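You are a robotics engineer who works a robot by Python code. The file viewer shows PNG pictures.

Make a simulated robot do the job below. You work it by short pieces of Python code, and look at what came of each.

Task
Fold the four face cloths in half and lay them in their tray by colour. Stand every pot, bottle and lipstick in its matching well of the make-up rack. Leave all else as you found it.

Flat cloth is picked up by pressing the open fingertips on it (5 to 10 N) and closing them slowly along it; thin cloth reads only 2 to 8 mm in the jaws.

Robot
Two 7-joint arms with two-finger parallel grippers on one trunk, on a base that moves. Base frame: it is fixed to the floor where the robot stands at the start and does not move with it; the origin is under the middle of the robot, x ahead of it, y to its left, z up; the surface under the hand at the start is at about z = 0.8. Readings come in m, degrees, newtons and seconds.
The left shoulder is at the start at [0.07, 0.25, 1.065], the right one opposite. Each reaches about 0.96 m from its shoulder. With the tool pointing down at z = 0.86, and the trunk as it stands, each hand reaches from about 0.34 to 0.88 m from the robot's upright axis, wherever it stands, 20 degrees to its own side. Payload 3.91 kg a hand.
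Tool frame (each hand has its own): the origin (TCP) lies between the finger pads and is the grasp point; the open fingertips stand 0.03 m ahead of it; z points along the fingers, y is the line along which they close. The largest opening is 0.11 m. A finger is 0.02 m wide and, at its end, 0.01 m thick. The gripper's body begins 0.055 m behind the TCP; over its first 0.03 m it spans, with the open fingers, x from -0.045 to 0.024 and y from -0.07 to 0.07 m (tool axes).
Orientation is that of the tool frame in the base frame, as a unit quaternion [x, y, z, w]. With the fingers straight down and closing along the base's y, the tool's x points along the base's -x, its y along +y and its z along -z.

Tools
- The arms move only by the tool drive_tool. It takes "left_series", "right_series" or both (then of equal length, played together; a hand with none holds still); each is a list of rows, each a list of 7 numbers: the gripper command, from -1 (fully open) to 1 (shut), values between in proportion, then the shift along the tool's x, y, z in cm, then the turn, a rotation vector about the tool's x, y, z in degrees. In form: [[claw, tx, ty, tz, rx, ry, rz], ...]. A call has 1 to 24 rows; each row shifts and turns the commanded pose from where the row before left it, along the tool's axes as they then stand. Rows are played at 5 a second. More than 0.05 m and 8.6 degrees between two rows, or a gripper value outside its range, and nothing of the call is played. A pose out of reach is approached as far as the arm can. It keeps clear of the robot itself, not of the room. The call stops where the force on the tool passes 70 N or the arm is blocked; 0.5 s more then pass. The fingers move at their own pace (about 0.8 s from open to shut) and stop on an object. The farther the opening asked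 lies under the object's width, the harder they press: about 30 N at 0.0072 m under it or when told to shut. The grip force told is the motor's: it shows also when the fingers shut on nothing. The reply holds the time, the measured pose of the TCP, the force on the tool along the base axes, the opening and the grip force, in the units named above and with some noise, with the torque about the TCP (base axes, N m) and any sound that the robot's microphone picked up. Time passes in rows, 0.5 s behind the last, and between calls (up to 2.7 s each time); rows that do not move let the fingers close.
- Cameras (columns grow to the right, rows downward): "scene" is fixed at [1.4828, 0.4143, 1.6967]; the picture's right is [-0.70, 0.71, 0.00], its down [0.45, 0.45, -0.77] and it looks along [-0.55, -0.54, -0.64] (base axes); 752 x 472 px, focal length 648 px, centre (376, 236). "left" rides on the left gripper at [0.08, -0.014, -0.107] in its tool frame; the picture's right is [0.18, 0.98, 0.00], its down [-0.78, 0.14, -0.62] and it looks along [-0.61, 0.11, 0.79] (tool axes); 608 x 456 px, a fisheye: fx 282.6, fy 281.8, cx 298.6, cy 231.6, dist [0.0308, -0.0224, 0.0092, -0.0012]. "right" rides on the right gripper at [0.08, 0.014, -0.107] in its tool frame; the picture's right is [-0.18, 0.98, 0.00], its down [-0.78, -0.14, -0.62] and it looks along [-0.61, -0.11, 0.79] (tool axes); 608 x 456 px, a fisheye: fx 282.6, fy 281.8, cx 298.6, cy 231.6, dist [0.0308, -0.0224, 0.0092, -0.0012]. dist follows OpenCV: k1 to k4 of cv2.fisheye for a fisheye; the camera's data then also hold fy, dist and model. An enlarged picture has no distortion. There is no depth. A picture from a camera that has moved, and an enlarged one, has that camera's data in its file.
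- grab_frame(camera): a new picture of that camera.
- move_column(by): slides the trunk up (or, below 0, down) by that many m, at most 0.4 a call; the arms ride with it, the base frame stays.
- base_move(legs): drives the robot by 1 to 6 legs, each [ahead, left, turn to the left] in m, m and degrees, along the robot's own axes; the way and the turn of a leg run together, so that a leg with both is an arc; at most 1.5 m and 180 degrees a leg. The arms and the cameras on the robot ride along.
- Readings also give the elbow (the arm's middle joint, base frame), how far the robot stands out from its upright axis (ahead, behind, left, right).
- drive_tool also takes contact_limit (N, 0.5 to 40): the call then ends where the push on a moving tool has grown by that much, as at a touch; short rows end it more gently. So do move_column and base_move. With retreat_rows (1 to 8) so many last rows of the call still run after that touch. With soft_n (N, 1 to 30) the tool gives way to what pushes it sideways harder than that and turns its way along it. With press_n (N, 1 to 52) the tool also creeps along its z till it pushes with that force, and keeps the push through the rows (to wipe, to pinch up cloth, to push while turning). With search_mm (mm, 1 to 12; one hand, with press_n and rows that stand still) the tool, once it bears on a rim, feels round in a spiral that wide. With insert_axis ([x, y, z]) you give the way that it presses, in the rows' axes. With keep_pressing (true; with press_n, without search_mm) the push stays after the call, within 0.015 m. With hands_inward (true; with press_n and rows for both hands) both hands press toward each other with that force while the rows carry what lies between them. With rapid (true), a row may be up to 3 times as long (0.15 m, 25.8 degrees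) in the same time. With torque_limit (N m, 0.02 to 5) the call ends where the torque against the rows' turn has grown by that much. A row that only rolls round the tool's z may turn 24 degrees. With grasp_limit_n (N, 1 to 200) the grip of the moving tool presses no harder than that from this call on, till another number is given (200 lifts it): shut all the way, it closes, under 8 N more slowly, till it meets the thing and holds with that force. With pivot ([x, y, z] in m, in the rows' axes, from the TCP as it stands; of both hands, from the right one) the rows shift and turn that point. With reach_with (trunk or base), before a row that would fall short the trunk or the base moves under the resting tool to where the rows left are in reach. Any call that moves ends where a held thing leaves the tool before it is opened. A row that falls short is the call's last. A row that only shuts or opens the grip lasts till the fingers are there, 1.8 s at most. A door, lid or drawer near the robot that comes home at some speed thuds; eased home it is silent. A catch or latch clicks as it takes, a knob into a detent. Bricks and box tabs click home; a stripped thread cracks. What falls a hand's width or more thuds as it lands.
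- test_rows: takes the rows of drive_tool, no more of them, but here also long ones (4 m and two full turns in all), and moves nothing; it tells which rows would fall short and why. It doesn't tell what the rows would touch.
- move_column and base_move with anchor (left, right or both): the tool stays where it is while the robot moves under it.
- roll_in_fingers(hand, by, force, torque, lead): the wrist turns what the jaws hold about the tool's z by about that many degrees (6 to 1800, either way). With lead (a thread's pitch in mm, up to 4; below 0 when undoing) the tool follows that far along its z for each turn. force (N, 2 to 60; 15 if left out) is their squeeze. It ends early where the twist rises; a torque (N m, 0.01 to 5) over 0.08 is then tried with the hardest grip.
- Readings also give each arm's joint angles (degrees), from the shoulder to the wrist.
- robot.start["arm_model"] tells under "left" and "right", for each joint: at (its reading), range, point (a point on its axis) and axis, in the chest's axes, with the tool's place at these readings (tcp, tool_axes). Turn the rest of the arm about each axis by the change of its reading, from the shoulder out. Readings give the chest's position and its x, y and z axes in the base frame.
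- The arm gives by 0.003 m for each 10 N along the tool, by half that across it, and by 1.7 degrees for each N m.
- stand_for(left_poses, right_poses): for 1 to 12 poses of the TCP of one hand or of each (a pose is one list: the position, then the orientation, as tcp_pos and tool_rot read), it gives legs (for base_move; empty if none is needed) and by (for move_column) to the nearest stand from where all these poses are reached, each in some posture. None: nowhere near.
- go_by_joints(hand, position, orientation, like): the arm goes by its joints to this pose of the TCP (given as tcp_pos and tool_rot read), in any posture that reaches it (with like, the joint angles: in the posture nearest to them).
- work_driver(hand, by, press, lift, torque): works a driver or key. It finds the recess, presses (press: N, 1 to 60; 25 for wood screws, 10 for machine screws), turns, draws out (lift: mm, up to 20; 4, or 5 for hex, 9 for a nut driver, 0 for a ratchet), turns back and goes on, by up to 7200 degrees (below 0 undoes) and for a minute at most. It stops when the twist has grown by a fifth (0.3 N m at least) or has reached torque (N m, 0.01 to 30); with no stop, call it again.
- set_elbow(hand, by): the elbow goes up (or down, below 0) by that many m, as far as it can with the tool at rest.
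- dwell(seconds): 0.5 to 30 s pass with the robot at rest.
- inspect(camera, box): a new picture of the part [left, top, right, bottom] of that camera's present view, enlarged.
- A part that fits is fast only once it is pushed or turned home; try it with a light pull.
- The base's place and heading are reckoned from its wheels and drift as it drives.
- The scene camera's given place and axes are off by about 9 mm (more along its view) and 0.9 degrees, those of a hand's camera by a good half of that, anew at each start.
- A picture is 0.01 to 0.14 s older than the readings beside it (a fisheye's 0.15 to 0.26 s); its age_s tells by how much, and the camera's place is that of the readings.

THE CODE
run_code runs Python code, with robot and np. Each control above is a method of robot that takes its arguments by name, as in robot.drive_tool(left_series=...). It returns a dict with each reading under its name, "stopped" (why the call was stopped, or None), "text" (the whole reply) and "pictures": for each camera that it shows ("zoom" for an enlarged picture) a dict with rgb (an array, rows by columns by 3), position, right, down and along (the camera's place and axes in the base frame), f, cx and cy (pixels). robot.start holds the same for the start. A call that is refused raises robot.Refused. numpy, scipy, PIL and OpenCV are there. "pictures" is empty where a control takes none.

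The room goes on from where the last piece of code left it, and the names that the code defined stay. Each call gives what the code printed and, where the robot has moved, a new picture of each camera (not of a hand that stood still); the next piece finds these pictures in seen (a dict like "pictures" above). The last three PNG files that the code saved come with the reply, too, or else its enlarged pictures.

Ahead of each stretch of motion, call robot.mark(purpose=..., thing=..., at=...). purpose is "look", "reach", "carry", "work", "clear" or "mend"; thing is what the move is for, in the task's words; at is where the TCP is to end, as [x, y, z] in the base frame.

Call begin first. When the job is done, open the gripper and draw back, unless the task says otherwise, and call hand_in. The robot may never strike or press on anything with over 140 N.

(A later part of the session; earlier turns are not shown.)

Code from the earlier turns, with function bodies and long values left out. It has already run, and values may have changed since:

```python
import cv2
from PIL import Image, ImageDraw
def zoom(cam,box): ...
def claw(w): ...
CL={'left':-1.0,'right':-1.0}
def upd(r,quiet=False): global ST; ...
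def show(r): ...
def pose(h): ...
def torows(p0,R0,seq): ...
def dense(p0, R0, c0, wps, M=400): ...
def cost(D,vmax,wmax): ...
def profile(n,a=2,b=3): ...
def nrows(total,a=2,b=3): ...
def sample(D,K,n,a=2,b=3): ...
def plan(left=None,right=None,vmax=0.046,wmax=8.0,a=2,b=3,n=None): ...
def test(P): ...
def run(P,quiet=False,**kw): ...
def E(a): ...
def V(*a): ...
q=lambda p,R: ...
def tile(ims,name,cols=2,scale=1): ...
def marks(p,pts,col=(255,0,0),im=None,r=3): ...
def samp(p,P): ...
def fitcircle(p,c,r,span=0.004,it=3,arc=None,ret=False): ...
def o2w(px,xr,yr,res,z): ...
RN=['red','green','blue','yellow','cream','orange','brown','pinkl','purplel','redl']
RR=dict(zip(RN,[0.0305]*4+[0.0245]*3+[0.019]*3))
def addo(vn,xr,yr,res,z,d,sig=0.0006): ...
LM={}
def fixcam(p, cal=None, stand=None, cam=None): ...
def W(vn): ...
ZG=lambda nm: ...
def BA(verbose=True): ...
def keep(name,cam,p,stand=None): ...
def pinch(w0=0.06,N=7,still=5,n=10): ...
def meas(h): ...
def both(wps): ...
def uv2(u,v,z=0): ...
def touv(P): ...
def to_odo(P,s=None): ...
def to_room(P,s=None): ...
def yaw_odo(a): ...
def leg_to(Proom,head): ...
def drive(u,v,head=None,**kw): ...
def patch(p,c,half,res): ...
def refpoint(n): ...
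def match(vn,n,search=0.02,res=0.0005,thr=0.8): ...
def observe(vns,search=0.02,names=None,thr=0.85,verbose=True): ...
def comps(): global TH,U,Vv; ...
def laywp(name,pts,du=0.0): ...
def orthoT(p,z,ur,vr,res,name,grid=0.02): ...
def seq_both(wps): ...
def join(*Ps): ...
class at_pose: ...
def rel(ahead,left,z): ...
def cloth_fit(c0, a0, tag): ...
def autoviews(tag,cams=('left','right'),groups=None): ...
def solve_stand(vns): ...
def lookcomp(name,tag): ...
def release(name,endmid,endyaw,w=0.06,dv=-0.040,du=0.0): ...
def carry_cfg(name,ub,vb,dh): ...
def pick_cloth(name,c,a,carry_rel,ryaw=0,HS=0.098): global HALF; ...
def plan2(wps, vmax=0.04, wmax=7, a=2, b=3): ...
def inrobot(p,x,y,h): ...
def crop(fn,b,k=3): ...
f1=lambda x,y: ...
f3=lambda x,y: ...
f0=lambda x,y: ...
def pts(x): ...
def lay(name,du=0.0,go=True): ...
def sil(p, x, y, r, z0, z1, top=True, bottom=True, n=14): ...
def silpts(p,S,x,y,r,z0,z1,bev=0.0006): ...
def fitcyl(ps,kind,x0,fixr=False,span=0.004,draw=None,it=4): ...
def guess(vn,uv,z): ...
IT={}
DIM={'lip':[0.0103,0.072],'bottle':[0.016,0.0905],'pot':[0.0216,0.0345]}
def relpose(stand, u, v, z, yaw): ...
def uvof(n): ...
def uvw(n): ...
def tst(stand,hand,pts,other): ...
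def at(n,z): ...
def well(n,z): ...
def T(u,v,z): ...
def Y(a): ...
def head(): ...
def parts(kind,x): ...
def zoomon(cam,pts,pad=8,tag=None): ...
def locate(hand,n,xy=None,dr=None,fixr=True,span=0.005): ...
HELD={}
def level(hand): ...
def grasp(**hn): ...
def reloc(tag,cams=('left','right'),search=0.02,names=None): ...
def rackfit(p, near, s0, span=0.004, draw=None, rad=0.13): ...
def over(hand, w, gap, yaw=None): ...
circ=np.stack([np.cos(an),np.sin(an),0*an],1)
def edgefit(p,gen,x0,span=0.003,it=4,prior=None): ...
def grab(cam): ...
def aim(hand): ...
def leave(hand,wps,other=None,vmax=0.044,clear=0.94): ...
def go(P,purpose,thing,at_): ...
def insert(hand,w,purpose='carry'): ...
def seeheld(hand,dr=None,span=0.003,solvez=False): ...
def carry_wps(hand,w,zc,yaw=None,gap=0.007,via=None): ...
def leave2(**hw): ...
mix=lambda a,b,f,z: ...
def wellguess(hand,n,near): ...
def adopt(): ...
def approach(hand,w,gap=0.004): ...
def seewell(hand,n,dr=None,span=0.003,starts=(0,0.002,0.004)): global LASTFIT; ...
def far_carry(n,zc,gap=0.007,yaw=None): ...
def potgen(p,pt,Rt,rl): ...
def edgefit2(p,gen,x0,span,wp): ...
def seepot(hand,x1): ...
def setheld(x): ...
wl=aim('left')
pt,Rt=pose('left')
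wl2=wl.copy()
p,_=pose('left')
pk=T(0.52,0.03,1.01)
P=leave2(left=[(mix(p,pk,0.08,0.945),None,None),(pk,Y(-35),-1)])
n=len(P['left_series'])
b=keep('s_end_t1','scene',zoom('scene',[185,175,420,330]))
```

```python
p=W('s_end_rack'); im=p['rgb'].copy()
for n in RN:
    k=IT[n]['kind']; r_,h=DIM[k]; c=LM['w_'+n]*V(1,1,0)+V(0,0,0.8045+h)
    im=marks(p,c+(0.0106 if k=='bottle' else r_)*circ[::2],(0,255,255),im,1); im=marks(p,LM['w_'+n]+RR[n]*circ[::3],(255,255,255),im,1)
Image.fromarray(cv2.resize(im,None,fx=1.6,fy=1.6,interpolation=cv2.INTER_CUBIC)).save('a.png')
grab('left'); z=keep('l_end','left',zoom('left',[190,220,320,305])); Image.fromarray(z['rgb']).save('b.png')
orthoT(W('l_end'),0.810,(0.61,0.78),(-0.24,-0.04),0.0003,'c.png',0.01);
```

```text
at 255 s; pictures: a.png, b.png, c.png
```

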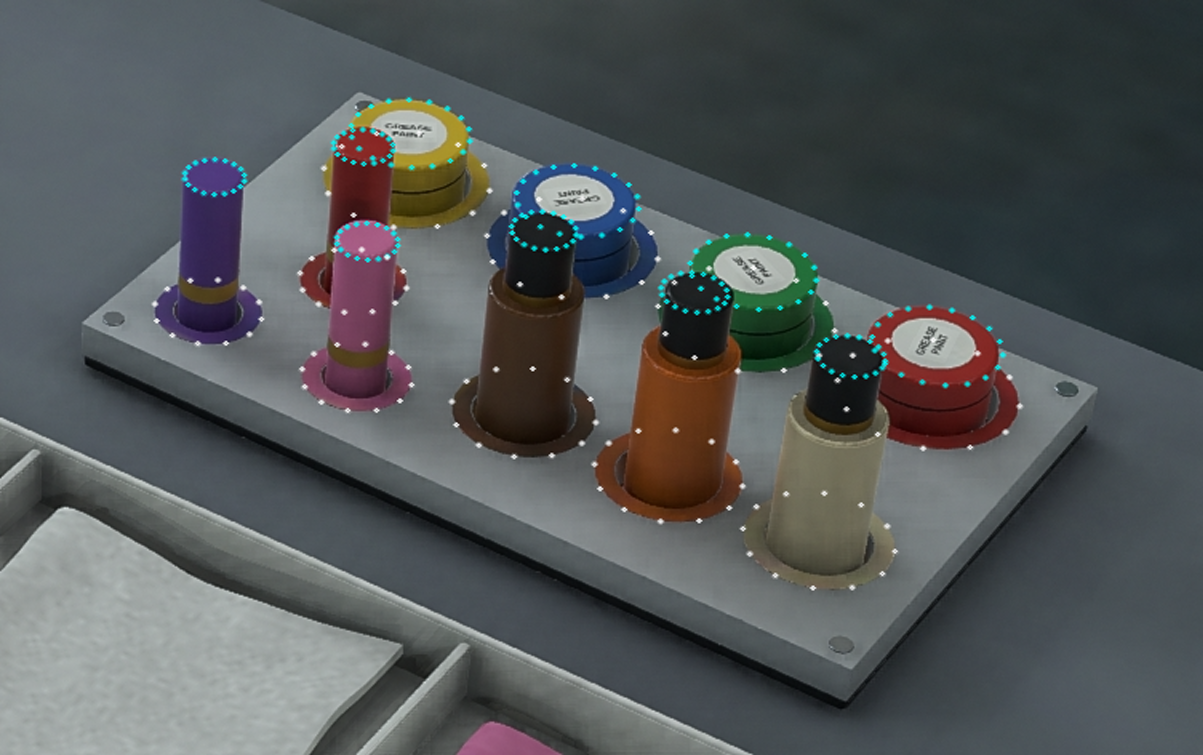

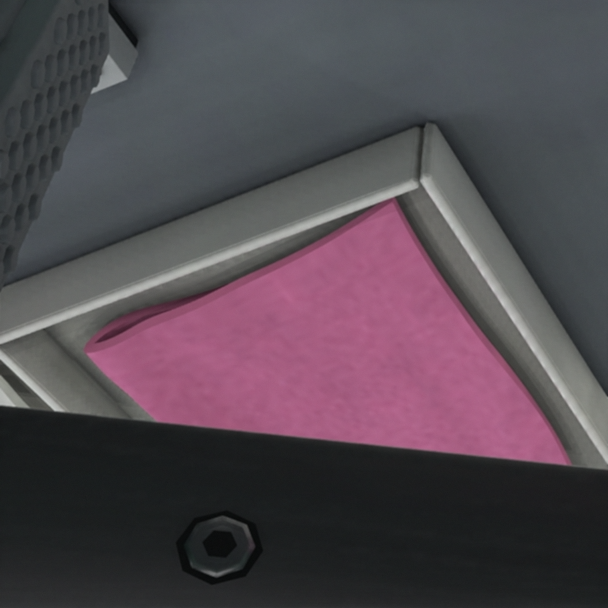

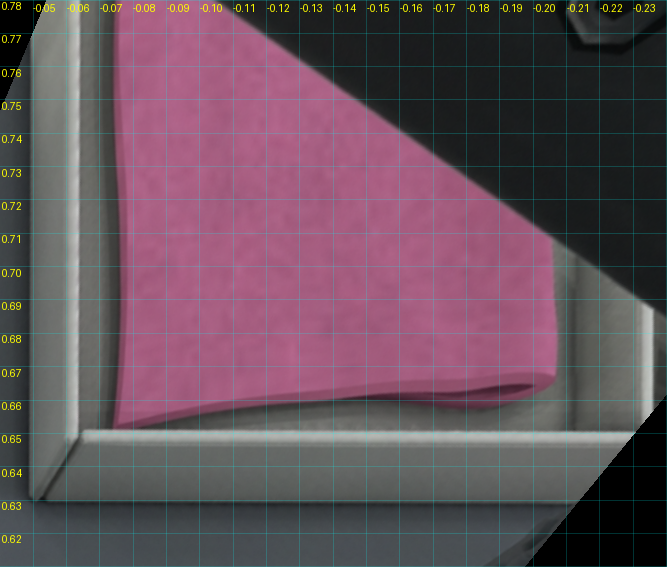

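Request:
hand_in()

```text
Handed in.
```

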